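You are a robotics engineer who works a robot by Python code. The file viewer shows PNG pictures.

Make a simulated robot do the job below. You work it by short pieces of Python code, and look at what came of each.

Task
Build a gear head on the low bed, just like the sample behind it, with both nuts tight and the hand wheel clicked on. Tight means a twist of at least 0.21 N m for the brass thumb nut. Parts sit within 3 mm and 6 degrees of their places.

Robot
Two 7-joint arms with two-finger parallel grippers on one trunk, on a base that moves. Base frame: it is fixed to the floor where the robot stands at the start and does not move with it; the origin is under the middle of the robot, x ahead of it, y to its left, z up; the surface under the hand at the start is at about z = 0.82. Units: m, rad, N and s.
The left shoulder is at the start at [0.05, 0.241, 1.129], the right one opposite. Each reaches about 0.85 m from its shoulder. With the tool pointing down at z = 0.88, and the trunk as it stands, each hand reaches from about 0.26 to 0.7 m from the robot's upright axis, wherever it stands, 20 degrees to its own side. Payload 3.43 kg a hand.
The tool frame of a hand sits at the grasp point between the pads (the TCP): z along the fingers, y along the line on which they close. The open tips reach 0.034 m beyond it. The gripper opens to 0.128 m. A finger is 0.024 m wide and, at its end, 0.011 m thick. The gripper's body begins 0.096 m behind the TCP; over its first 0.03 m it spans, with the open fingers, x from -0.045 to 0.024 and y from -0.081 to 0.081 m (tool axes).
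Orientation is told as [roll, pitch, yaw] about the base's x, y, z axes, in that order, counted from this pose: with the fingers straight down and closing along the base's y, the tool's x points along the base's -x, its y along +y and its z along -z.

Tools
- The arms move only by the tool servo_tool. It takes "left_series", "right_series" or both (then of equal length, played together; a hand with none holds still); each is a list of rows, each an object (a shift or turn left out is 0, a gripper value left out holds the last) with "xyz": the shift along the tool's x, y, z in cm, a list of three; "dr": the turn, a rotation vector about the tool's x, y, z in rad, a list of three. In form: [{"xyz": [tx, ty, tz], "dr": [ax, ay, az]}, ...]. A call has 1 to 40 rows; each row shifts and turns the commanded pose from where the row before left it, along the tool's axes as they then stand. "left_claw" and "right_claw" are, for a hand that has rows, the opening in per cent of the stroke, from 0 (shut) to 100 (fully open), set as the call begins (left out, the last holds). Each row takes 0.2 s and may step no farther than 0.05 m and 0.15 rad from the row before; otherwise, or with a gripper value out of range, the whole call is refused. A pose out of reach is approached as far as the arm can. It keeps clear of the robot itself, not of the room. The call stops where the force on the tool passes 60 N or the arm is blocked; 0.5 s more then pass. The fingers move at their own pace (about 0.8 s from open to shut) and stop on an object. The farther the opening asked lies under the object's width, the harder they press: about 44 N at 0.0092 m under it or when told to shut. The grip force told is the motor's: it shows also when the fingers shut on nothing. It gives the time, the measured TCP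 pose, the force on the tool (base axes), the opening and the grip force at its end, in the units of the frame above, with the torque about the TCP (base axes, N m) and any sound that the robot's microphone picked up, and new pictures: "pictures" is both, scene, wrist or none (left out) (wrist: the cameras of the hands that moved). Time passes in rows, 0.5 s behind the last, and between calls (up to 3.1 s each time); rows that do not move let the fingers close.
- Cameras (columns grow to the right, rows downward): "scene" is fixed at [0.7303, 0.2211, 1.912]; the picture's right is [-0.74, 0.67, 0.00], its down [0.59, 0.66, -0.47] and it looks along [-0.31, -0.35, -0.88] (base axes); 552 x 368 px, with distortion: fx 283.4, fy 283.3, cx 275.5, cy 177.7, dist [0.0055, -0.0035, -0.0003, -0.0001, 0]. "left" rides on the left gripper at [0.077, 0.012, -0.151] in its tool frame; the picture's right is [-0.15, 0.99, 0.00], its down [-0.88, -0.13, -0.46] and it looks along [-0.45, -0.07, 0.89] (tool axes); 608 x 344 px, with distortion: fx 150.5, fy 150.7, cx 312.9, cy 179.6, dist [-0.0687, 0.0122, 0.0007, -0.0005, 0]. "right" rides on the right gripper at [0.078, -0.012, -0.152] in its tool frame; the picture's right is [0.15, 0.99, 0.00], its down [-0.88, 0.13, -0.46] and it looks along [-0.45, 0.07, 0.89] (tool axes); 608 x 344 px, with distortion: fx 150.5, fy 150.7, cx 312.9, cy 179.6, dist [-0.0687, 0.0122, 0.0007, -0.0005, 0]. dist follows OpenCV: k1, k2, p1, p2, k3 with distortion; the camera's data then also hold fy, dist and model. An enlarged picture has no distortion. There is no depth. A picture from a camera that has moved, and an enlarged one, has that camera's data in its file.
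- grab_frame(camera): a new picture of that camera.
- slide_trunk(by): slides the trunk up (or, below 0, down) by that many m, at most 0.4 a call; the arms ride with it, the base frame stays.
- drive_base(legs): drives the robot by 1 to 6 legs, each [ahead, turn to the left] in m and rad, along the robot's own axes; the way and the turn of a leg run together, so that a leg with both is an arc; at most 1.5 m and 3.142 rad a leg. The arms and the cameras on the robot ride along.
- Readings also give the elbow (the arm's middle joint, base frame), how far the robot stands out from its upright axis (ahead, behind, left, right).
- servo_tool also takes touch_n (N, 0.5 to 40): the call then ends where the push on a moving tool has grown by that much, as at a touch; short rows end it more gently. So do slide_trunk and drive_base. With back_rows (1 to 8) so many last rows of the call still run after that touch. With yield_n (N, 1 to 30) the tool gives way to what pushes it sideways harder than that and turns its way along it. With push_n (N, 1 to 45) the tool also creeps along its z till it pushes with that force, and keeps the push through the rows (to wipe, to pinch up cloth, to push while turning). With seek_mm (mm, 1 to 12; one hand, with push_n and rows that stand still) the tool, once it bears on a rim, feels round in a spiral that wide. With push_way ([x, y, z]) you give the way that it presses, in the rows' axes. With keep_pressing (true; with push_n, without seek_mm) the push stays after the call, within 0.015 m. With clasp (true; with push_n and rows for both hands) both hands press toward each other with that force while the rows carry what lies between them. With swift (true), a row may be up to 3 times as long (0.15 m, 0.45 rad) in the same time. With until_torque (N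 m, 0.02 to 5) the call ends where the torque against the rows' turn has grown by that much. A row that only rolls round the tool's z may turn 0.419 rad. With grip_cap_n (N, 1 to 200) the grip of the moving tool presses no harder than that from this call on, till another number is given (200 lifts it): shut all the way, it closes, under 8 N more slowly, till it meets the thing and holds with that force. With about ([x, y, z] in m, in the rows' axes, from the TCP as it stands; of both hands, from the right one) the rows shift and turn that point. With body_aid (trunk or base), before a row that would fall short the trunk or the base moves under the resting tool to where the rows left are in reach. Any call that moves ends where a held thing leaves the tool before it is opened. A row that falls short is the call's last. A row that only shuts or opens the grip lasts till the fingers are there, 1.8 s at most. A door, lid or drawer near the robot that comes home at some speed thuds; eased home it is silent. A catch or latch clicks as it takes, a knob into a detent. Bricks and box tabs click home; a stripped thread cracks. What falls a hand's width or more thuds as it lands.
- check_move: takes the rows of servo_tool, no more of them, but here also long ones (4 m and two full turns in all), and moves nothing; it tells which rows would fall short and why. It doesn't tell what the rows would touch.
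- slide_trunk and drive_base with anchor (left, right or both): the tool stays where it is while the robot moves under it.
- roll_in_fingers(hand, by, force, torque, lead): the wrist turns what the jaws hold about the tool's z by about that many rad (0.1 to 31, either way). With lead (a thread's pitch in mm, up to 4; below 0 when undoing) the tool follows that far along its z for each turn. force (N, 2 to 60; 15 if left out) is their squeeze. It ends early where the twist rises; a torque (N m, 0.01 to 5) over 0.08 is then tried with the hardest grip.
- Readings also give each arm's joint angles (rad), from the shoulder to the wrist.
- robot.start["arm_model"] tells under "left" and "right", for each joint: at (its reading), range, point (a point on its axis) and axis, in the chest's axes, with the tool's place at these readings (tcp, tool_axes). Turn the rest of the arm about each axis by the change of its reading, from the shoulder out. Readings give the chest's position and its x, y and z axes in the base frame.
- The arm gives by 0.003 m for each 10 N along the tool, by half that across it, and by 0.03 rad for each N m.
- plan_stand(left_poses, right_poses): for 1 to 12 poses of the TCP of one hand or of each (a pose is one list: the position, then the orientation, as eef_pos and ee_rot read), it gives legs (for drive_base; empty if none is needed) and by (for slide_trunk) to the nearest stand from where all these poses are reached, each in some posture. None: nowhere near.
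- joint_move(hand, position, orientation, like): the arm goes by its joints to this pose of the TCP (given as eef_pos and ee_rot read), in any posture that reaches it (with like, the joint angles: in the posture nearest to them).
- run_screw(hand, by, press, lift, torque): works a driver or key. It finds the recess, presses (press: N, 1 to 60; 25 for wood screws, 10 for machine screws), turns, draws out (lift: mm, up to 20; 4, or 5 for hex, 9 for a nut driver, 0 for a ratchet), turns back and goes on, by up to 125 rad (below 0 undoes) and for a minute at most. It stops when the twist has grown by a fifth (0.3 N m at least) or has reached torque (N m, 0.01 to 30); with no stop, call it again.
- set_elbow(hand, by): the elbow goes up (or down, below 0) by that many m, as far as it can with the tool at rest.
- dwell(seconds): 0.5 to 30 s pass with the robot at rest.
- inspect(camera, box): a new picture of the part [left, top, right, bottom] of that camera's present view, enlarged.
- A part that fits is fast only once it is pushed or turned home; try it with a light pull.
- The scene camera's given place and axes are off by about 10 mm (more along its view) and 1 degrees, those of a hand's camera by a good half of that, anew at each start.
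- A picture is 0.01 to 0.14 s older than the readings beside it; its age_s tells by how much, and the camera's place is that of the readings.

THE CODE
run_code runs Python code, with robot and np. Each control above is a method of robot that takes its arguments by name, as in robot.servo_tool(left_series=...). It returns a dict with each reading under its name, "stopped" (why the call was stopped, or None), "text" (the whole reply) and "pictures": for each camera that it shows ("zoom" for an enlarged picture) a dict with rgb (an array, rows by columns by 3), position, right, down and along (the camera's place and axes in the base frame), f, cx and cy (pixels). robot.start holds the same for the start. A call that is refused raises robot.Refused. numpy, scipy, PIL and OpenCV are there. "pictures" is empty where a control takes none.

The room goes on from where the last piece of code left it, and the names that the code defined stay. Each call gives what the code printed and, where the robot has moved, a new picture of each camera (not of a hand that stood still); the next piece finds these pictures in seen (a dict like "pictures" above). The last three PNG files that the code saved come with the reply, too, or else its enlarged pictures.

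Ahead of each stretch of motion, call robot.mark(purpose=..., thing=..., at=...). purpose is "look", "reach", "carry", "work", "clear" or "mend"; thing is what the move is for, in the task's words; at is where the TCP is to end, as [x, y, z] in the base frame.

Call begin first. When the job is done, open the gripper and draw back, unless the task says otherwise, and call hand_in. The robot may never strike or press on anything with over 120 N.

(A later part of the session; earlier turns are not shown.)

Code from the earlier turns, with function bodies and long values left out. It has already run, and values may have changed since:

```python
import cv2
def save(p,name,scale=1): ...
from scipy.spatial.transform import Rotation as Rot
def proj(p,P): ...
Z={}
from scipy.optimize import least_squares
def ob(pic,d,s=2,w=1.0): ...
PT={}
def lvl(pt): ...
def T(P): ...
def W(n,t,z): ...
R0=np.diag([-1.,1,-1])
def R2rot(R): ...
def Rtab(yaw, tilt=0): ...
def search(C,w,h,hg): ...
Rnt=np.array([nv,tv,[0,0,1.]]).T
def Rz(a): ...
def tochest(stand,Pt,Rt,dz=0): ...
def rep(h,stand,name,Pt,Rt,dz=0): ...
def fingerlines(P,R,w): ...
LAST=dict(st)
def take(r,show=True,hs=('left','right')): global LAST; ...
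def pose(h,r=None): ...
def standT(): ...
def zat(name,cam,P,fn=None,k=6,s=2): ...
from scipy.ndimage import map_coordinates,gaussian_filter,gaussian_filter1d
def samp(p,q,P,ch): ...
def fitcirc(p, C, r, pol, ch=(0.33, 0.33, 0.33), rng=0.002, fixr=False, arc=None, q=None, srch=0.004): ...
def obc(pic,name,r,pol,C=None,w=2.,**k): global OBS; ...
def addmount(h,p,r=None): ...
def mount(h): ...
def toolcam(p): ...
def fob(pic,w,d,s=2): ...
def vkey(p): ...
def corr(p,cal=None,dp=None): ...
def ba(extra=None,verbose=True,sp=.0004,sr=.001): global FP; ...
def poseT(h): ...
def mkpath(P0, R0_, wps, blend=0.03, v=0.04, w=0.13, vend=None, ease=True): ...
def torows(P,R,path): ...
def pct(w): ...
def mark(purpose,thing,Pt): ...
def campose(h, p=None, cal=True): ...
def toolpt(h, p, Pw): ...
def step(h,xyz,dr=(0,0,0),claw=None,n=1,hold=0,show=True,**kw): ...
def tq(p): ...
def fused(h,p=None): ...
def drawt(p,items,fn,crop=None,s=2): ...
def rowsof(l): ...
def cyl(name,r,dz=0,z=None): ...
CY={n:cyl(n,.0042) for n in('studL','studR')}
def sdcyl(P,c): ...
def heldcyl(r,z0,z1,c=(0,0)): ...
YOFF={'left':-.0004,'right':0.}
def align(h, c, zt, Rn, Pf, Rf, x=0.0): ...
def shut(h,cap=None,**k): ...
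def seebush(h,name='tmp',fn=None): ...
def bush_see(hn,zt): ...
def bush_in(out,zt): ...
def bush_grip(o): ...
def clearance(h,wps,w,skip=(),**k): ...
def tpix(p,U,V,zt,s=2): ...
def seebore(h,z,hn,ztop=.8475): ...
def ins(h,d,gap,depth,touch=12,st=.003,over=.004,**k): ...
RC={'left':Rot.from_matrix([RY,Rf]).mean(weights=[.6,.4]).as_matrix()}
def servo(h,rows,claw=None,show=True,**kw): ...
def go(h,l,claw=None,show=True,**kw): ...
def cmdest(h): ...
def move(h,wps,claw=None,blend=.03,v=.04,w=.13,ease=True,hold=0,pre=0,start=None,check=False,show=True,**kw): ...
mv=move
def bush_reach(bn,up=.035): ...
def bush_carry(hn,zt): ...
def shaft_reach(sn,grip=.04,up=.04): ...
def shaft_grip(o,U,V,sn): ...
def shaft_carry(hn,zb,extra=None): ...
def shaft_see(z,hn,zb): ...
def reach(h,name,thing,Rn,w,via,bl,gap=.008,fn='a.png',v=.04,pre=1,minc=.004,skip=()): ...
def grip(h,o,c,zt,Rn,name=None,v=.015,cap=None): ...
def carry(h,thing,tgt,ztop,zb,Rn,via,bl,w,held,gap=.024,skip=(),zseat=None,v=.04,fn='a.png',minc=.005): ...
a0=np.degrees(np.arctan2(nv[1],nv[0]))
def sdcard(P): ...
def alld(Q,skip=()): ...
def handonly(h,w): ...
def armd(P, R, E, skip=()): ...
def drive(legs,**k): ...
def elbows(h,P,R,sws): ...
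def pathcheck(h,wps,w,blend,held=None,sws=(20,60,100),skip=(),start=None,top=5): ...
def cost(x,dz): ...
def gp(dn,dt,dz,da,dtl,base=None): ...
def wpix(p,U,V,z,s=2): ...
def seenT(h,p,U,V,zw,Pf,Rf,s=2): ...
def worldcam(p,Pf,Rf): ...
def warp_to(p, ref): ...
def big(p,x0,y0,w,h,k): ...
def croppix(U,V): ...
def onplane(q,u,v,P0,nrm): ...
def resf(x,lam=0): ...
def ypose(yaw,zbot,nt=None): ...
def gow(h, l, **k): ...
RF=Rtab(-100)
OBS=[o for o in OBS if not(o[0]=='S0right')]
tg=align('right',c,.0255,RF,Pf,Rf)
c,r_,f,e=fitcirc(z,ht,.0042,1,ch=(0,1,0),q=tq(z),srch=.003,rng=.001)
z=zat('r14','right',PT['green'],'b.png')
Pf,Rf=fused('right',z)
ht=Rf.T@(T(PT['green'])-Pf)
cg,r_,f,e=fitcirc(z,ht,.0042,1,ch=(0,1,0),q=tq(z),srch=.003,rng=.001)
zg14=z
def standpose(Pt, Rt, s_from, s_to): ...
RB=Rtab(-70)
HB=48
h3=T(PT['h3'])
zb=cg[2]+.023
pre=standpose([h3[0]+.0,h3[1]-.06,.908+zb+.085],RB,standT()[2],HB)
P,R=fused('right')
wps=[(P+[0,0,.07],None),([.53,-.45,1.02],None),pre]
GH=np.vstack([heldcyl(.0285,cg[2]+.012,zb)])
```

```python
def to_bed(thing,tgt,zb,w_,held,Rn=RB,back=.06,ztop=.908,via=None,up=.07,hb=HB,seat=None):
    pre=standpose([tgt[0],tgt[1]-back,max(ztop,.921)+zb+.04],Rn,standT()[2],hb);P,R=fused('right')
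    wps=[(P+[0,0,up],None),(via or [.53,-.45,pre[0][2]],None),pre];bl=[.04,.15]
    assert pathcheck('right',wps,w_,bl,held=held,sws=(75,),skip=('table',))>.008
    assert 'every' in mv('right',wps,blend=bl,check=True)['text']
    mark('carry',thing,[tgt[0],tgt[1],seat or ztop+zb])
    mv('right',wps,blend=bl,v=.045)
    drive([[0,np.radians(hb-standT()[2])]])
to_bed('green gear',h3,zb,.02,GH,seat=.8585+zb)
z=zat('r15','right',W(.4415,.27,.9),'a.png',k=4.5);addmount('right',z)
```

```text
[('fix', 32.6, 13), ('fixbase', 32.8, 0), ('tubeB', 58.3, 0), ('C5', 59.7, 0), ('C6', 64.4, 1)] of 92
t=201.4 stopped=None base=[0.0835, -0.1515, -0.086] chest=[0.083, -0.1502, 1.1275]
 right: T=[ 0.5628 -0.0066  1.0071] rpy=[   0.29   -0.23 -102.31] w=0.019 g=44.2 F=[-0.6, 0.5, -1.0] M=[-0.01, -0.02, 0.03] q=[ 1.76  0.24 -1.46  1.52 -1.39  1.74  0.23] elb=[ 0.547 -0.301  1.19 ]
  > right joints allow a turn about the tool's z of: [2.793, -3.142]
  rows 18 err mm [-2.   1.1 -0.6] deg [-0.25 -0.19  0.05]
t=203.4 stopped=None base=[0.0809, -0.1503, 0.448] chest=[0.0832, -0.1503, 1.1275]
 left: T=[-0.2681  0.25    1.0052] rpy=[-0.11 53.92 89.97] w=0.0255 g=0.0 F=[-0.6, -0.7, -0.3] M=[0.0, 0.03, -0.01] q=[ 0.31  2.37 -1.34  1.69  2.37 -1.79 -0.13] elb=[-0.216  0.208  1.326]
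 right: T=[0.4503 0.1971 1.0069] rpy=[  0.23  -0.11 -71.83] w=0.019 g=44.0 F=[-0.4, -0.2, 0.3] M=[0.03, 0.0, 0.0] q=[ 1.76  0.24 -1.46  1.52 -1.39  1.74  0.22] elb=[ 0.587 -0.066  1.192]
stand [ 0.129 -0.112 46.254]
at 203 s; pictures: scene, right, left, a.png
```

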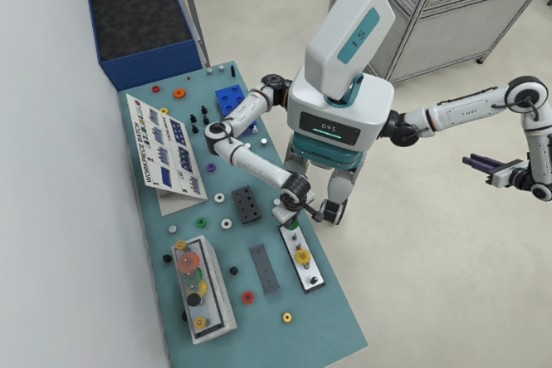

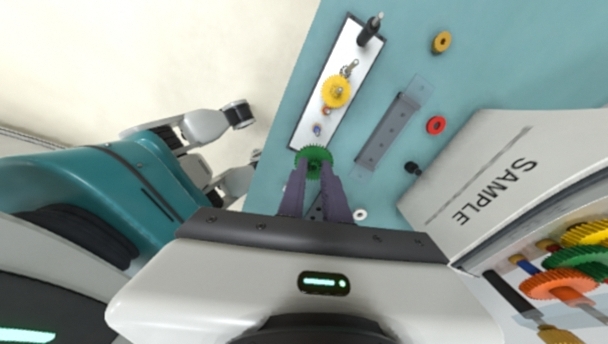

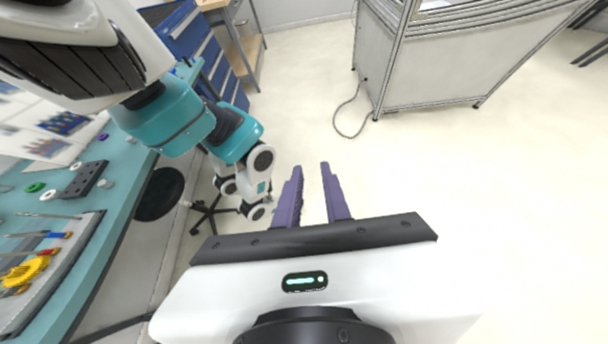

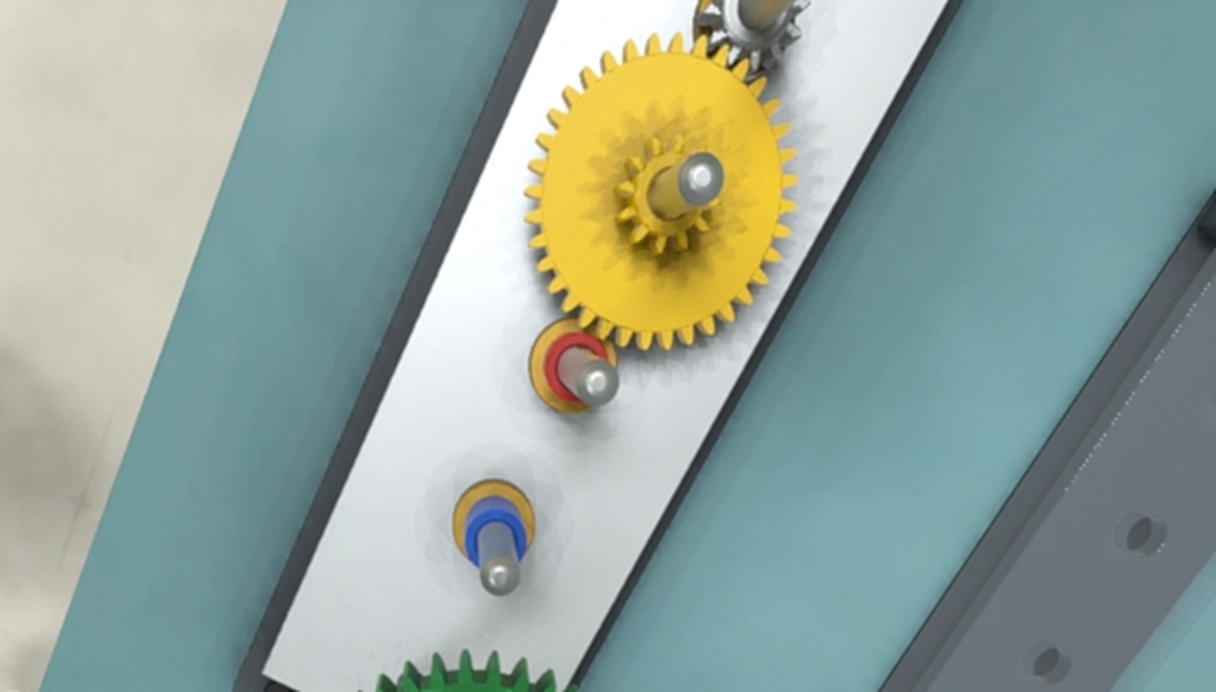

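```python
z=Z['r15'];Pf,Rf=fused('right',z)
for n,uv in(('h2',(702,177)),('h3',(598,382)),('h4',(499,574))): print(n,(seenT('right',z,*uv,.908,Pf,Rf)-T(PT[n]))[:2]*1000)
print('p1',(seenT('right',z,263,674,.839,Pf,Rf)-T(PT['p1']))*1000)
zp_=zat('r15p','right',W(.4415,.3035,.87));q=worldcam(zp_,Pf,Rf)
def plan_view(p,q,C,half,res=.0001):
    g=np.arange(-half,half,res);a,b=np.meshgrid(g,-g)   # right=+n, up=+t
    P=(np.array(C)+np.stack([a,b,0*a],-1))@Rnt.T;uv=proj(q,P.reshape(-1,3)).reshape(a.shape+(2,)).astype(np.float32)
    return cv2.remap(p['rgb'],uv[...,0],uv[...,1],cv2.INTER_CUBIC)
def phase(p,q,C,r,N,ch,arcs=((0,360),)):
    th=np.radians(np.concatenate([np.arange(a,b,.25) for a,b in arcs]));out=[]
    for rr_ in r:
        P=(np.array(C)+rr_*np.c_[np.cos(th),np.sin(th),0*th])@Rnt.T;I=samp(p,q,P,ch);I=np.nan_to_num(I-gaussian_filter1d(np.nan_to_num(I,nan=np.nanmean(I)),360/N*4))
        F=(I*np.exp(1j*N*th)).mean();out.append((round(np.degrees(np.angle(F))/N%(360/N),2),round(abs(F),1)))
    return out
cw,r_,f,e=fitcirc(zp_,W(.4415,.3035,.8575),.025,-1,ch=(.5,.5,-1),q=q,srch=.002,rng=.0007);print('yellow root',T(cw),r_,f)
Cy=T(cw);print('wheel',phase(zp_,q,Cy,[.026,.027],36,(.5,.5,-1)));Cy[2]=.870
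print('pinion',phase(zp_,q,Cy,[.008,.009],12,(.5,.5,0),arcs=((180,330),)))
P_,R_=poseT('right');zg=zat('r15g','right',Rnt@(P_+R_@[0,0,.03]))
cg2,r_,f,e=fitcirc(zg,cg,.0047,1,ch=(0,1,0),q=tq(zg),srch=.002,rng=.001);print('green bore',cg2-cg,r_,f)
for p in(zg14,zg):
    c_,r_,f,e=fitcirc(p,cg+[0,0,.012],.025,-1,ch=(-.5,1,-.5),q=tq(p),srch=.002,rng=.0007,arc=(-50-a0,50-a0));print(c_,r_,f)
save(np.hstack([plan_view(zp_,q,Cy,.016,.00005),cv2.resize(zg['rgb'][:,130:476],(640,640),interpolation=cv2.INTER_CUBIC)]),'a.png')
```

```text
h2 [ 1.016  -0.2375]
h3 [ 1.019  -0.3453]
h4 [ 0.7488 -0.1084]
p1 [ 0.9454 -0.8009 -0.0347]
yellow root [0.4422 0.3026 0.8575] 0.02499382967210142 0.7777777777777778
wheel [(np.float64(3.66), np.float64(34.7)), (np.float64(3.66), np.float64(34.3))]
pinion [(np.float64(18.62), np.float64(19.6)), (np.float64(17.69), np.float64(25.2))]
green bore [-0.0009  0.0016  0.    ] 0.004568561354908707 0.6388888888888888
[0.0003 0.0003 0.0352] 0.02479997749436179 0.75
[ 0.0051 -0.0015  0.0352] 0.021991824645577134 0.5625
at 203 s; pictures: a.png
```

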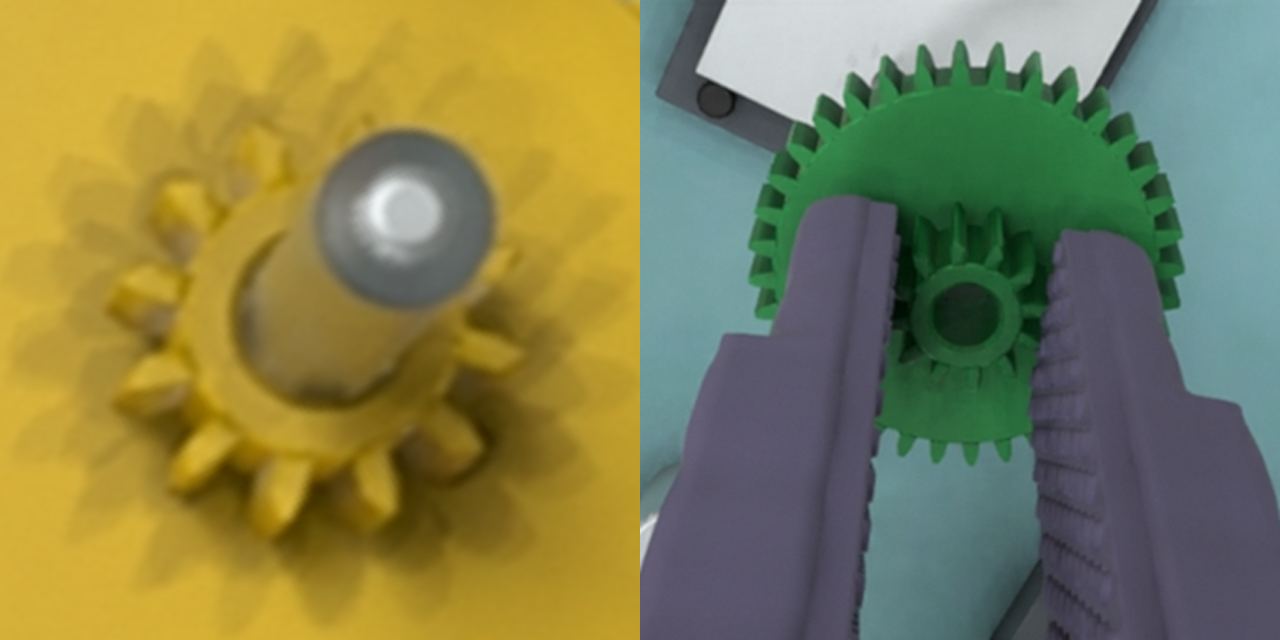

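```python
def sidebyside(pa,pb,x0,y0,k,W_=600,H_=680,fn='a.png'):
    ims=[]
    for p in(pa,pb):
        A=np.vstack([warp_to(p,pa),[0,0,1]])@np.vstack([big(pa,x0,y0,0,0,k),[0,0,1]])
        im=cv2.warpAffine(p['rgb'],A[:2],(W_,H_),flags=cv2.INTER_CUBIC|cv2.WARP_INVERSE_MAP);ims.append(np.clip(im*1.4,0,255).astype(np.uint8))
    save(np.hstack(ims),fn)
sidebyside(zg14,zg,180,0,2.4,H_=680)
```

```text
at 203 s; pictures: a.png
```

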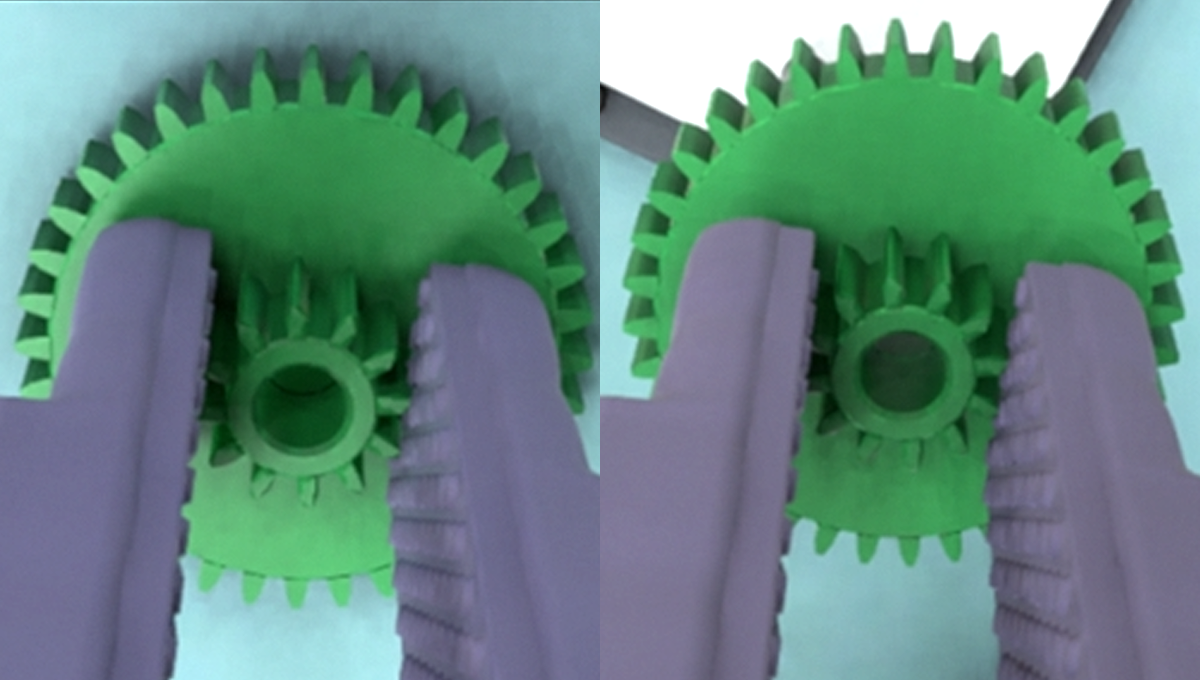

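```python
def refit(pa,C0,AX,M_,x0,y0,k):
    q=tq(pa);cp=lambda U,V:(x0-.5+(U+.5)/k,y0-.5+(V+.5)/k)
    X=np.array([onplane(q,*cp(*a),C0-AX*h_,AX) for a,b,h_ in M_]);uv=np.array([cp(*b) for a,b,h_ in M_])
    print('radii',np.round(np.linalg.norm(np.cross(X-C0,AX),axis=1)*1000,1))
    f=lambda x:(proj(q,(X-C0)@Rot.from_rotvec(x[3:]).as_matrix().T+C0+x[:3])-uv).ravel()
    s=least_squares(f,np.zeros(6),loss='soft_l1',x_scale=1e-3);print('shift',s.x[:3]*1000,'rot',np.degrees(s.x[3:]),'\n',np.round(s.fun,1))
    return s.x,X
M_=[((314,45),(296,19),.022),((262,47),(246,25),.022),((364,51),(346,22),.022),((213,60),(199,40),.022),((413,65),(394,33),.022),((296,608),(310,565),.012),((251,604),(265,563),.012),((342,607),(354,561),.012),((206,592),(221,555),.012),((301,409),(303,374),0),((307,505),(314,468),0),((257,498),(264,463),0),((359,491),(364,452),0),((212,463),(219,432),0),((297,257),(293,227),.012),((17,344),(23,327),.012),((20,298),(24,281),.012),((31,257),(34,237),.012),((585,271),(568,229),.012),((565,227),(547,187),.012)]
xg,Xg=refit(zg14,cg,np.array([0,0,-1.]),M_,180,0,2.4)
Xn=(Xg-cg)@Rot.from_rotvec(xg[3:]).as_matrix().T
Xw=Xn@Rf.T;print('wheel teeth',np.round(np.degrees(np.arctan2(Xw[:,1],Xw[:,0]))%10,1),'yaw',Rot.from_matrix(Rf@R0).as_euler('xyz',degrees=True))
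```

```text
radii [28.4 28.5 28.5 28.3 28.5 27.7 27.7 27.9 27.6  0.2  9.7  9.9  9.9 10.  10.7 27.8 27.9 28.  28.6 28.4]
shift [0.0804 0.1115 7.7078] rot [ 1.2137  1.6499 -2.9013] 
 [ 0.2  0.3  0.1 -0.3 -0.2  0.3  0.1 -0.2 -0.1  0.3 -0.6  0.  -0.1  0.2 -0.4  0.3 -0.1 -0.3 -0.3  0.7 -0.3 -0.3  0.2  0.1 -0.6 -0.3  0.1  0.  -0.9  0.2  0.8
 -0.5  0.5  0.2 -0.2  1.8  1.2 -1.3  0.9 -1.1]
wheel teeth [8.  7.8 8.5 7.4 8.8 8.1 8.2 8.  8.1 0.1 2.6 4.5 2.9 2.1 3.  5.4 5.6 6.7 9.4 9.3] yaw [  0.1789  -0.1184 -71.8039]
at 203 s; pictures: none, as the robot has not moved
```

```python
Rg=Rot.from_rotvec(xg[3:]).as_matrix();GAX=Rg@[0,0,-1.];GT=cg+xg[:3]+[.0003,0,0];GB=GT-GAX*.023
def level(Rf,AX,dyaw):
    a=Rf@AX;v=np.cross(a,[0,0,1.]);return Rz(np.radians(dyaw))@Rot.from_rotvec(v).as_matrix()@Rf
RL=level(Rf,GAX,.7)
tg3=T(PT['h3'])[:2]+[.001,-.0003]
def gpose(zbot,nt): return np.array([nt[0],nt[1],zbot])-RL@GB,RL
r=move('right',[gpose(.945,tg3),gpose(.917,tg3)],start=(Pf,RC['right']),blend=.02,v=.02)
z=zat('r16','right',W(.4415,.285,.905),'a.png',k=4.5);addmount('right',z);Pf,Rf=fused('right',z)
print({n:np.round(proj(worldcam(z,Pf,Rf),W(*T(PT[n])[:2],zz))*2+.5) for n,zz in(('h1',.9222),('h2',.908))},'gear bottom',Pf+Rf@GB)
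print(np.round(proj(tq(z),(Xg-cg)@Rg.T+cg+xg[:3])*2+.5)[[0,5,9,15,18]])
```

```text
t=205.1 stopped=None base=[0.0809, -0.1503, 0.448] chest=[0.083, -0.1501, 1.1275]
 right: T=[0.4382 0.2676 0.9716] rpy=[  1.32  -1.38 -70.92] w=0.019 g=44.3 F=[0.7, -0.6, -0.2] M=[0.02, 0.01, 0.02] q=[ 1.72  0.   -1.52  1.18 -1.47  1.7   0.09] elb=[ 0.532 -0.009  1.175]
  > right joints allow a turn about the tool's z of: [2.967, -2.967]
  rows 7 err mm [-2.3 -0.5  0.3] deg [0.19 0.03 0.19]
{'h1': array([788.,  69.]), 'h2': array([654., 267.])} gear bottom [0.4399 0.2667 0.9174]
[[542. 306.]
 [549. 642.]
 [546. 525.]
 [375. 494.]
 [711. 433.]]
at 205 s; pictures: scene, right, a.png
```

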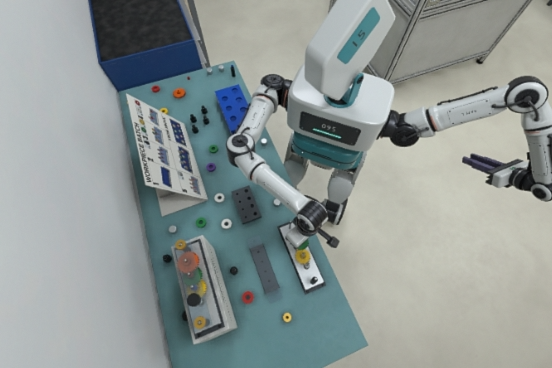

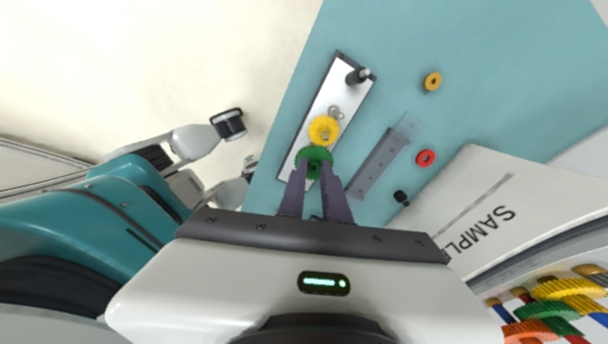

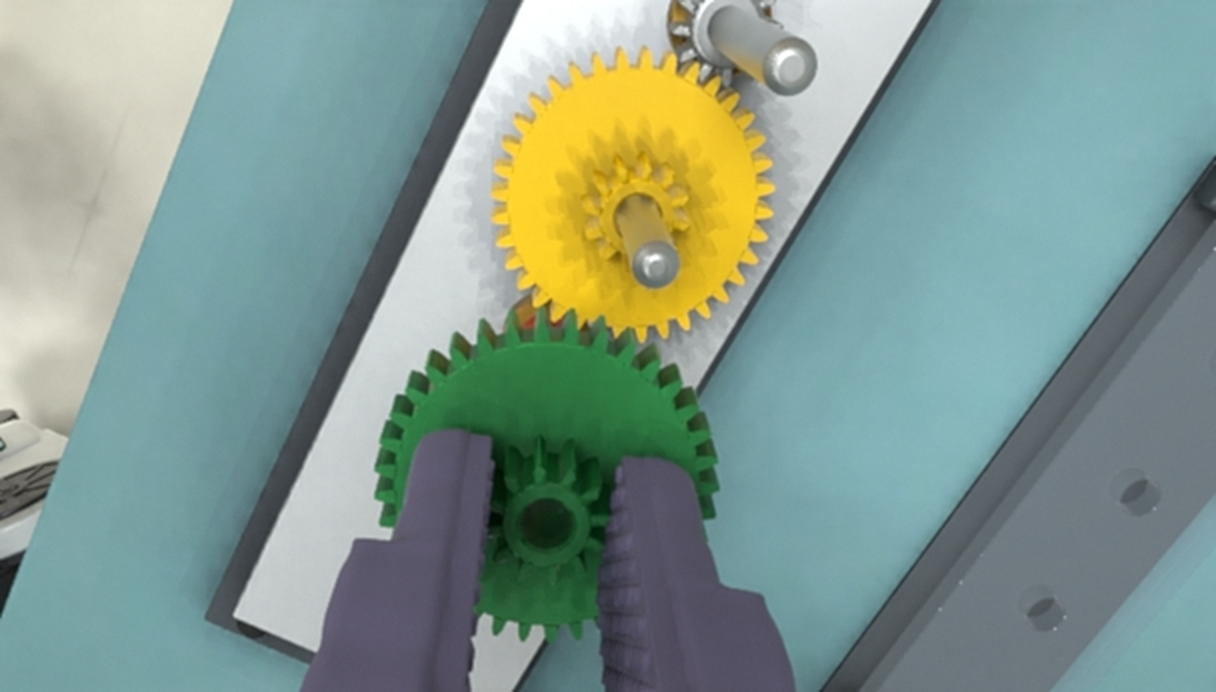

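```python
e2=(seenT('right',z,656,265,.908,Pf,Rf)-T(PT['h2']))[:2];d=T(PT['h3'])[:2]+e2+[0,-.0001]-(Pf+Rf@GB)[:2];print(e2,d)
r=gow('right',[[d[0]*.9,d[1]*.9,-.003],[0,0,-.003],[0,0,-.003],[0,0,-.003]]+[[0,0,-.004]]*12,touch_n=5)
Pf,Rf=fused('right');print('gear bottom',Pf+Rf@GB)
z=zat('r17','right',W(.4415,.285,.88),'a.png',k=4.5)
```

```text
[0.0002 0.0005] [0.0015 0.001 ]
t=208.8 stopped=None base=[0.0809, -0.1503, 0.448] chest=[0.0828, -0.1503, 1.1276]
 right: T=[0.4414 0.2689 0.9109] rpy=[  1.2   -1.43 -70.92] w=0.019 g=43.8 F=[-0.7, 0.4, 3.0] M=[0.0, 0.04, 0.02] q=[ 1.62  0.01 -1.58  1.2  -1.53  1.61  0.09] elb=[ 0.541 -0.009  1.147]
  > right joints allow a turn about the tool's z of: [2.967, -2.967]
gear bottom [0.4425 0.2684 0.8576]
at 209 s; pictures: scene, right, a.png
```

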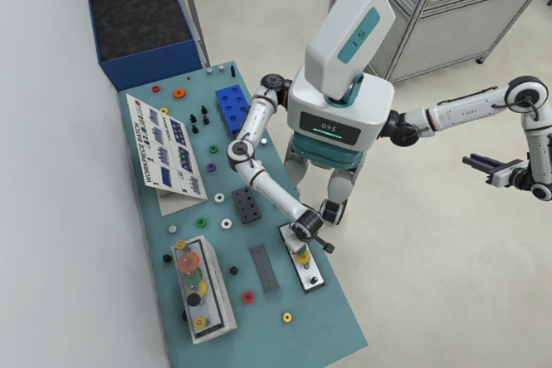

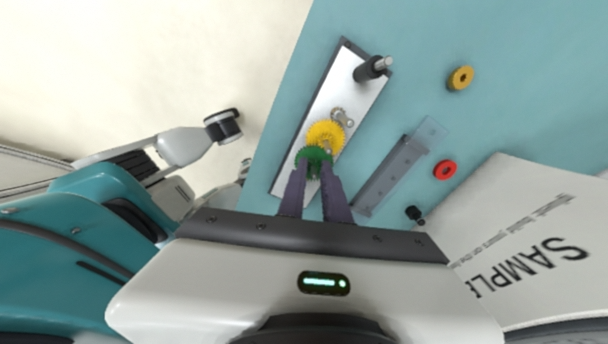

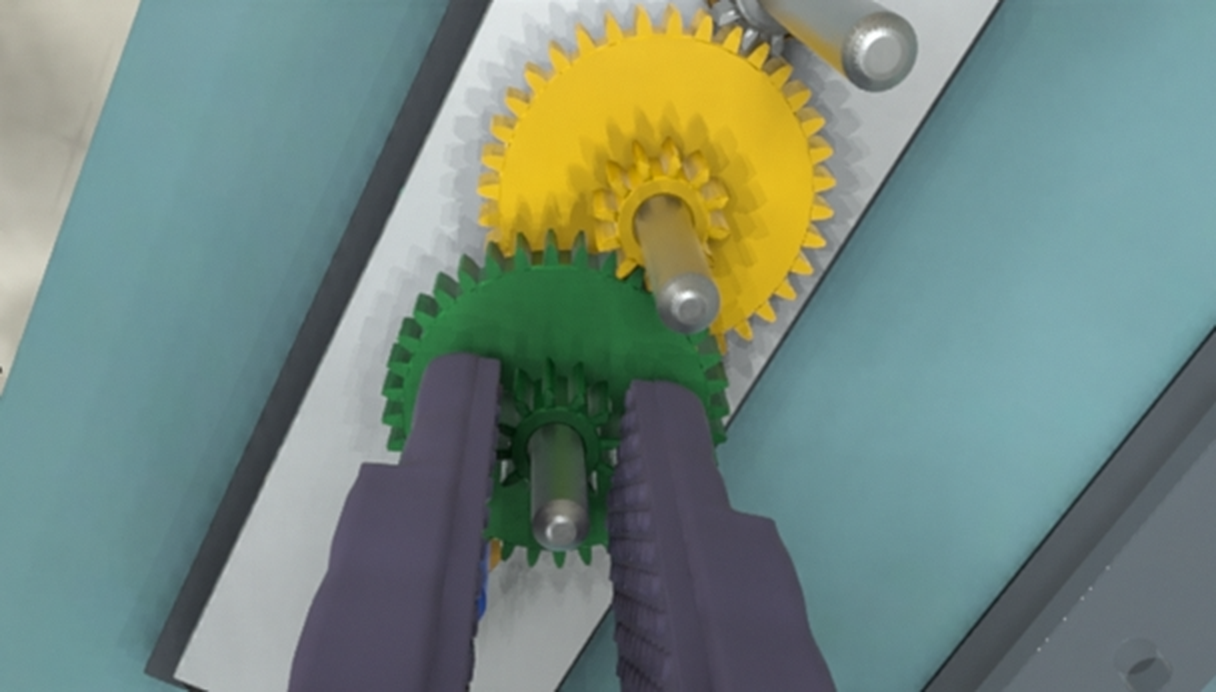

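```python
CY['GG']=cyl('h3',.0285,z=.870);CY['GGp']=cyl('h3',.0105,z=.882)
def to_far(name,thing,w_,wrel,Rn=RF,up=.1,gap=.012,hf=15,via=None,k=6):
    P,R=fused('right');b=T(PT[name])
    mark('clear',thing[0],P+[0,0,up])
    mv('right',[(P+[0,0,up*.7],None),(P+[.004,-.012,up],RB)],claw=pct(wrel),pre=1,blend=.015,v=.035)
    mark('reach',thing[1],b+[0,0,.024])
    drive([[0,np.radians(hf-standT()[2])]])
    zt=b[2]+.034+gap
    wps=[(via or [b[0]*.4+.33,-.45,.99],None),([b[0],b[1],zt+.05],Rn),([b[0],b[1],zt],Rn)];bl=[.15,.035]
    assert pathcheck('right',wps,max(w_,wrel),bl,sws=(75,),skip=(name,))>.008
    assert 'every' in mv('right',wps,blend=bl,check=True)['text']
    mv('right',wps,blend=bl,claw=pct(w_),v=.045)
    z=zat('at_'+name,'right',PT[name],'a.png',k=k);addmount('right',z)
    Pf,Rf=fused('right',z);ht=Rf.T@(b-Pf);print('pred top',ht,(proj(tq(z),ht)+.5)*2-.5)
    return z,Pf,Rf,ht
o=to_far('orange',('green gear','orange gear'),.036,.032)
c,r_,f,e=fitcirc(o[0],o[3],.0042,1,ch=(1,0,0),q=tq(o[0]),srch=.003,rng=.001);print(c,r_,f)
```

```text
t=210.9 stopped=None base=[0.0809, -0.1503, 0.448] chest=[0.0831, -0.1502, 1.1275]
 right: T=[0.4459 0.2596 1.0114] rpy=[  0.11  -0.06 -70.11] w=0.0319 g=0.1 F=[0.2, 0.1, -0.4] M=[0.01, 0.01, 0.01] q=[ 1.77  0.04 -1.47  1.19 -1.42  1.74  0.06] elb=[ 0.542 -0.021  1.195]
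  > right joints allow a turn about the tool's z of: [2.967, -2.967]
  rows 6 err mm [ 0.2  2.4 -0.9] deg [-0.03 -0.16 -0.13]
t=213.0 stopped=None base=[0.0827, -0.1503, -0.119] chest=[0.0829, -0.15, 1.1275]
 left: T=[-0.0134  0.4072  1.0062] rpy=[-0.11 54.03 57.66] w=0.0255 g=0.0 F=[0.1, 0.0, -0.9] M=[0.01, -0.02, 0.02] q=[ 0.31  2.37 -1.34  1.69  2.36 -1.79 -0.13] elb=[0.008 0.344 1.328]
 right: T=[0.5936 0.0321 1.0106] rpy=[   0.06   -0.17 -102.49] w=0.0319 g=0.0 F=[-0.1, -0.4, 0.3] M=[0.0, -0.04, 0.0] q=[ 1.77  0.04 -1.47  1.19 -1.42  1.74  0.06] elb=[ 0.53  -0.256  1.189]
stand [ 0.13  -0.112 13.768]
[('table', 33.8, 95), ('pa', 71.7, 73), ('pb', 78.5, 69), ('Rw', 79.9, 95), ('pc', 82.6, 65)] of 96
t=217.2 stopped=None base=[0.0827, -0.1504, -0.119] chest=[0.0816, -0.1514, 1.1302]
 right: T=[ 0.6812 -0.6756  0.8882] rpy=[  0.06  -0.06 -99.91] w=0.0361 g=0.1 F=[0.1, 0.1, -0.2] M=[-0.02, 0.01, 0.02] q=[ 1.42  1.36 -1.39  0.96 -1.62  1.58 -1.57] elb=[ 0.385 -0.604  1.123]
  > right joints allow a turn about the tool's z of: [4.538, -1.396]
  rows 19 err mm [1.3 0.8 0.5] deg [-0.08 -0.03  0.1 ]
pred top [-0.0009 -0.0012  0.0465] [610.3026 348.3171]
[ 0.0006 -0.0012  0.0465] 0.004390473083416304 1.0
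at 217 s; pictures: scene, right, left, a.png
```

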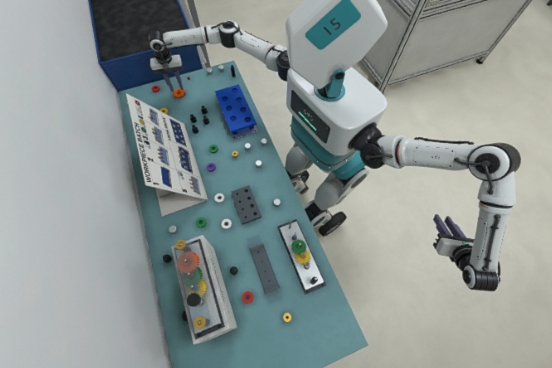

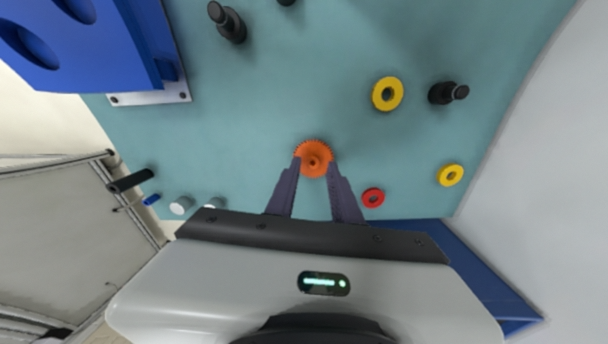

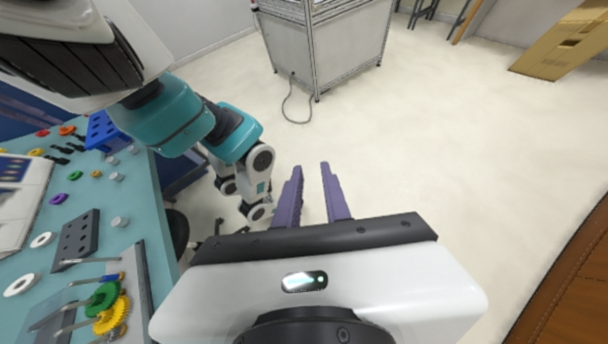

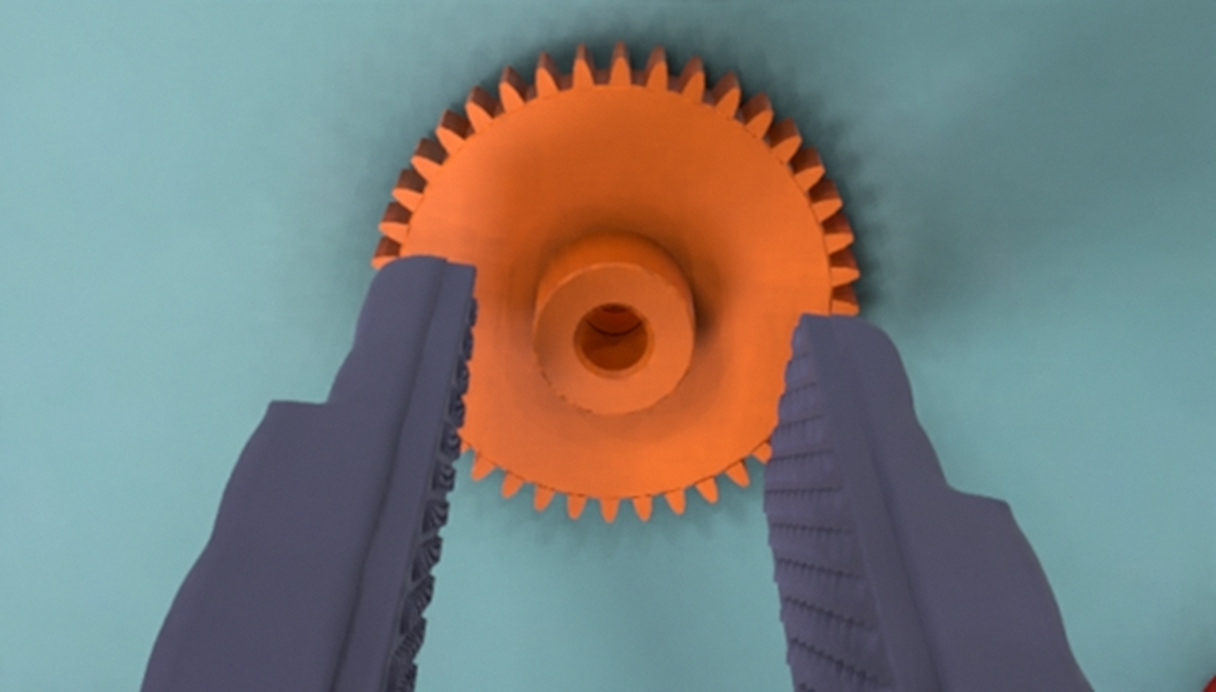

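```python
YOFF['right']=.0003
zt=grip('right',o,c,.024,RF,'orange');print(zt)
zo1=zat('o1','right',PT['orange']);addmount('right',zo1)
co,r_,f,e=fitcirc(zo1,[0,0,zt],.0044,1,ch=(1,0,0),q=tq(zo1),srch=.003,rng=.001);print(co,r_,f)
zb=zt+.022;GH=heldcyl(.0315,zt+.012,zb);h4=T(PT['h4'])
to_bed('orange gear',h4,zb,.02,GH,seat=.869+zb,via=[.62,-.45,1.0])
z=zat('o2','right',W(.4415,.25,.89),'b.png');addmount('right',z)
P_,R_=poseT('right');zo2=zat('o2g','right',Rnt@(P_+R_@[0,0,.03]))
sidebyside(zo1,zo2,170,0,2.2)
```

```text
t=219.1 stopped=None base=[0.0827, -0.1504, -0.119] chest=[0.0815, -0.1512, 1.1302]
 right: T=[ 0.6763 -0.6746  0.8652] rpy=[ -0.23   0.06 -99.85] w=0.0185 g=43.4 F=[-0.2, -1.1, 2.7] M=[-0.03, -0.03, 0.0] q=[ 1.36  1.37 -1.4   0.97 -1.58  1.52 -1.56] elb=[ 0.387 -0.607  1.119]
  > left_mean force: [0.01, 0.13, 0.2]
  > right_mean force: [0.13, -0.4, 2.76]
  > right joints allow a turn about the tool's z of: [4.538, -1.396]
0.023801828482742704
[-0.0006  0.0002  0.0238] 0.004480153437632149 0.75
[('pa', 66.1, 23), ('pb', 67.1, 24), ('red2', 71.3, 0), ('pc', 76.5, 30), ('Rw', 80.0, 0)] of 88
t=223.2 stopped=None base=[0.0827, -0.1504, -0.119] chest=[0.0817, -0.1516, 1.1306]
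 right: T=[ 0.547  -0.0589  1.0086] rpy=[  -0.17   -0.11 -104.26] w=0.0185 g=44.1 F=[0.2, 0.0, 0.2] M=[0.03, -0.01, 0.01] q=[ 1.77  0.36 -1.45  1.7  -1.35  1.73  0.29] elb=[ 0.54  -0.353  1.192]
  > right joints allow a turn about the tool's z of: [2.793, -3.316]
  rows 18 err mm [ 1.4 -3.6  1.1] deg [-0.04  0.17 -0.04]
t=225.4 stopped=None base=[0.0832, -0.15, 0.481] chest=[0.0816, -0.1514, 1.1306]
 left: T=[-0.2806  0.2354  1.0058] rpy=[-0.11 53.97 92.03] w=0.0255 g=0.0 F=[-0.5, 0.4, 0.0] M=[-0.01, 0.01, -0.02] q=[ 0.32  2.37 -1.35  1.69  2.36 -1.79 -0.13] elb=[-0.229  0.194  1.33 ]
 right: T=[0.4435 0.1669 1.0077] rpy=[ -0.06  -0.06 -69.94] w=0.0185 g=43.9 F=[-1.1, 0.1, -0.4] M=[-0.03, 0.0, -0.03] q=[ 1.77  0.36 -1.45  1.71 -1.36  1.73  0.29] elb=[ 0.609 -0.08   1.191]
stand [ 0.131 -0.111 48.145]
at 225 s; pictures: scene, right, left, b.png, a.png
```

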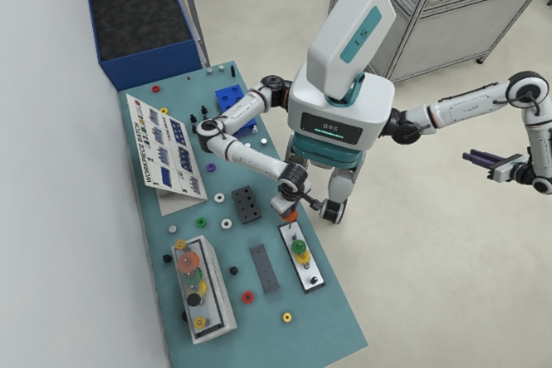

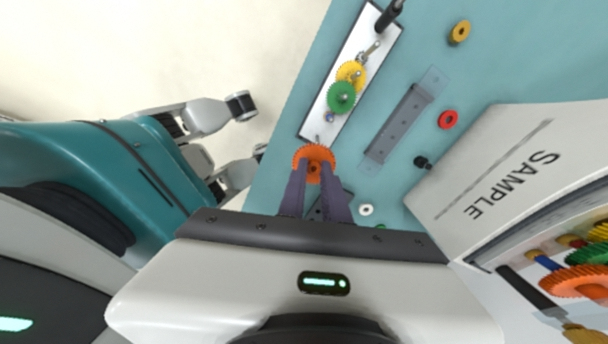

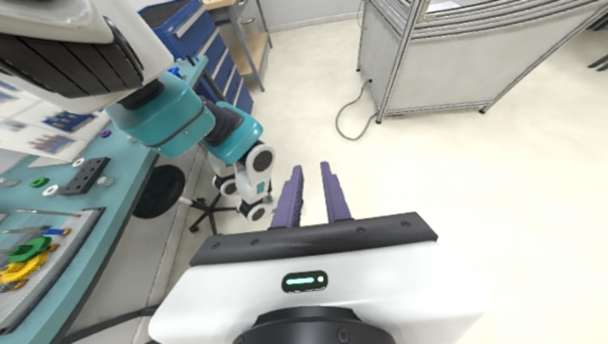

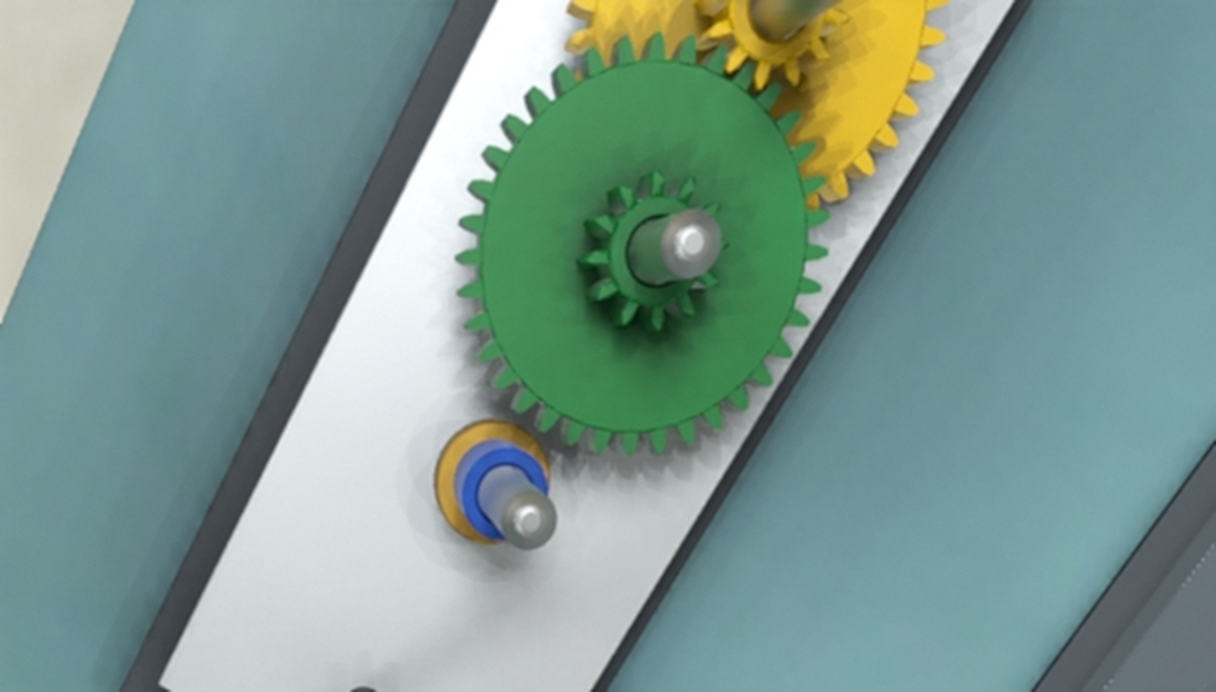

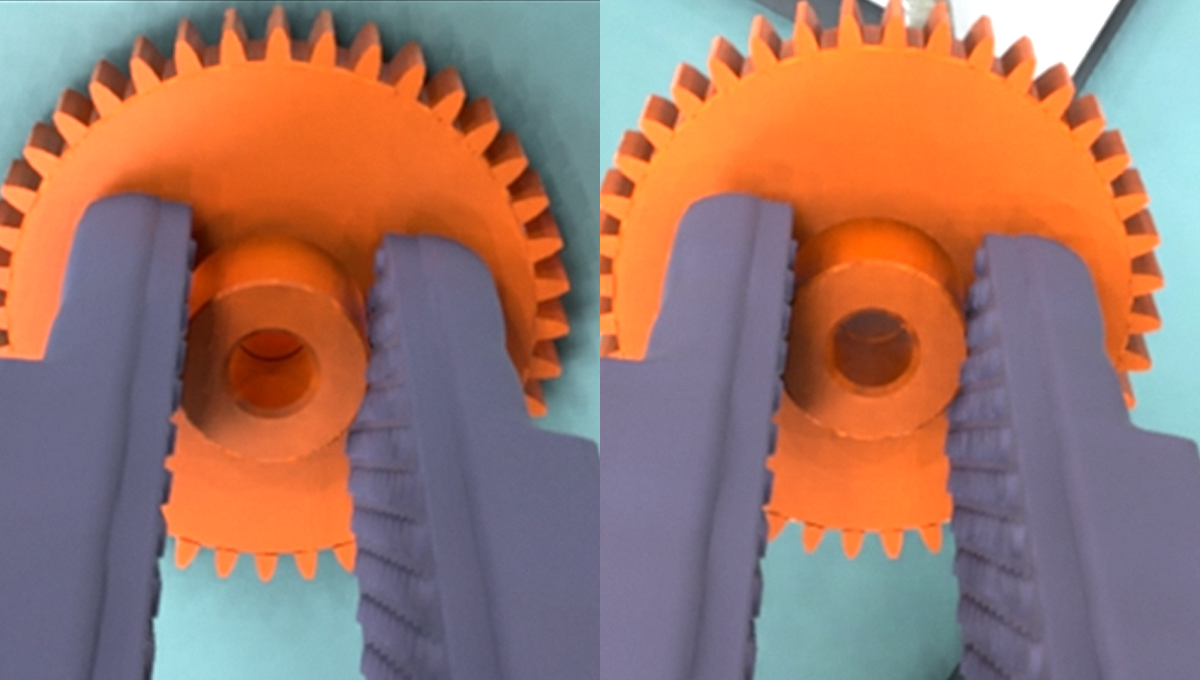

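```python
M_=[((266,582),(253,560),.012),((224,579),(213,554),.012),((307,580),(293,559),.012),((272,372),(274,350),0),((141,36),(159,14),.022),((103,60),(119,36),.022),((413,42),(427,36),.022),((562,243),(559,240),.012),((567,284),(563,281),.012),((567,326),(560,322),.012),((561,369),(551,363),.012)]
xo,Xo=refit(zo1,co,np.array([0,0,-1.]),M_,170,0,2.2)
z=Z['o2'];Pf,Rf=fused('right',z);q=worldcam(z,Pf,Rf)
for n,uv in(('h3',(690,243)),('h4',(529,521))): print(n,(seenT('right',z,*uv,.908,Pf,Rf)-T(PT[n]))[:2]*1000)
cw,r_,f,e=fitcirc(z,W(.4415,.2675,.8685),.025,-1,ch=(-.5,1,-.5),q=q,srch=.002,rng=.0007);Cg=T(cw);print('green root',Cg,r_,f)
print('wheel',phase(z,q,Cg,[.026,.027],36,(-.5,1,-.5),arcs=((150,390),)));Cg[2]=.8805
print('pinion',phase(z,q,Cg,[.008,.009],12,(0,1,0),arcs=((150,330),)))
Ro=Rot.from_rotvec(xo[3:]).as_matrix();OT=co+xo[:3];OAX=Ro@[0,0,-1.]
co2,r_,f,e=fitcirc(zo2,OT,.01,-1,ch=(1,0,0),q=tq(zo2),srch=.001,rng=.0007);print('hub',OT,co2,r_,f)
Xw=((Xo-co)@Ro.T)@Rf.T;print('orange teeth',np.round(np.degrees(np.arctan2(Xw[:,1],Xw[:,0]))%9,1))
qo=worldcam(zo2,Pf,Rf);Co=Pf+Rf@(OT-OAX*.012);print(phase(zo2,qo,Co,[.029,.03],40,(1,0,-1),arcs=((50,167),(272,308))))
save(plan_view(z,q,Cg,.016,.00005),'a.png')
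```

```text
radii [31.8 31.8 31.8  0.5 30.9 30.8 31.  31.5 31.4 31.4 31.6]
shift [0.335  0.0719 4.7286] rot [-0.0335 -0.1683  3.1394] 
 [-0.4 -0.4 -0.9  0.1 -0.2 -0.  -0.4  0.2  0.1  0.6  0.7  0.4 -0.9 -0.1  0.7 -0.2  0.1 -0.4  0.4 -0.3  0.7  0.1]
h3 [ 1.4585 -0.0892]
h4 [ 1.104  -0.5566]
green root [0.4428 0.2671 0.8685] 0.024908299607944225 0.625
wheel [(np.float64(9.24), np.float64(16.2)), (np.float64(9.24), np.float64(15.5))]
pinion [(np.float64(4.32), np.float64(16.1)), (np.float64(3.55), np.float64(20.1))]
hub [-0.0003  0.0003  0.0285] [-0.0008  0.0002  0.0285] 0.00998238283732091 0.6944444444444444
orange teeth [6.7 7.2 6.1 1.8 6.4 6.2 6.  5.8 6.4 6.7 6.6]
[(np.float64(6.26), np.float64(36.3)), (np.float64(6.21), np.float64(38.1))]
at 225 s; pictures: a.png
```

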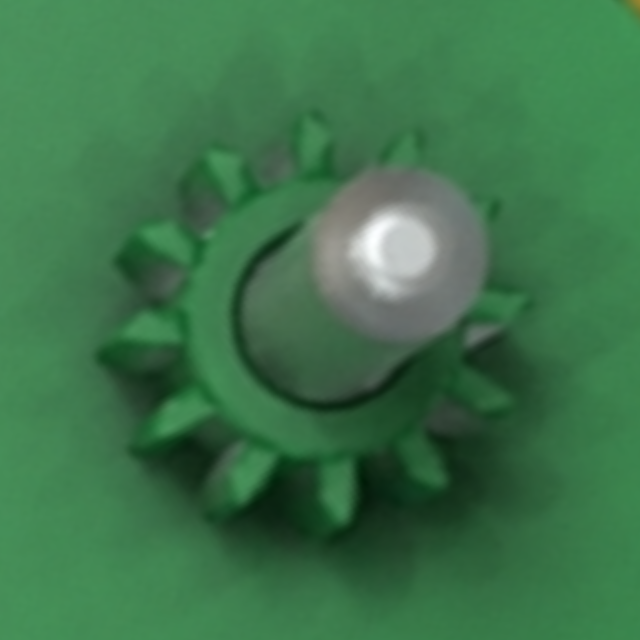

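```python
GB=np.array([-.0006,.0002,.0285+.022]);RL=level(Rf,OAX,-3.0)
tg4=T(PT['h4'])[:2]+[.0011,-.0005]
wps=[gpose(.948,tg4),gpose(.917,tg4)]
if pathcheck('right',wps,.02,.018,held=heldcyl(.0315,.04,.0505),sws=(75,))>.006:
    r=move('right',wps,start=(Pf,RC['right']),blend=.018,v=.02)
    z=zat('o3','right',W(.4415,.25,.905),'a.png',k=4.5);addmount('right',z);Pf,Rf=fused('right',z)
    print({n:np.round(proj(worldcam(z,Pf,Rf),W(*T(PT[n])[:2],zz))*2+.5) for n,zz in(('h2',.908),('h3',.908))},'gear bottom',Pf+Rf@GB)
    print(np.round(proj(tq(z),OT)*2+.5))
```

```text
[('S3', 9.8, 10), ('studR', 10.2, 10), ('S4', 25.5, 10), ('GGp', 35.1, 10), ('S2', 40.8, 10)] of 11
t=227.2 stopped=None base=[0.0832, -0.15, 0.481] chest=[0.0816, -0.1514, 1.1306]
 right: T=[0.4417 0.2319 0.9693] rpy=[  0.11   0.11 -72.75] w=0.0185 g=43.4 F=[0.0, -0.8, 0.0] M=[-0.02, 0.01, -0.02] q=[ 1.71  0.2  -1.52  1.45 -1.45  1.66  0.24] elb=[ 0.576 -0.036  1.175]
  > right joints allow a turn about the tool's z of: [2.793, -3.142]
  rows 7 err mm [-0.1  3.1  2.3] deg [-0.   -0.23  0.08]
{'h2': array([764.,  56.]), 'h3': array([654., 271.])} gear bottom [0.4423 0.231  0.9192]
[564. 536.]
at 227 s; pictures: scene, right, a.png
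```

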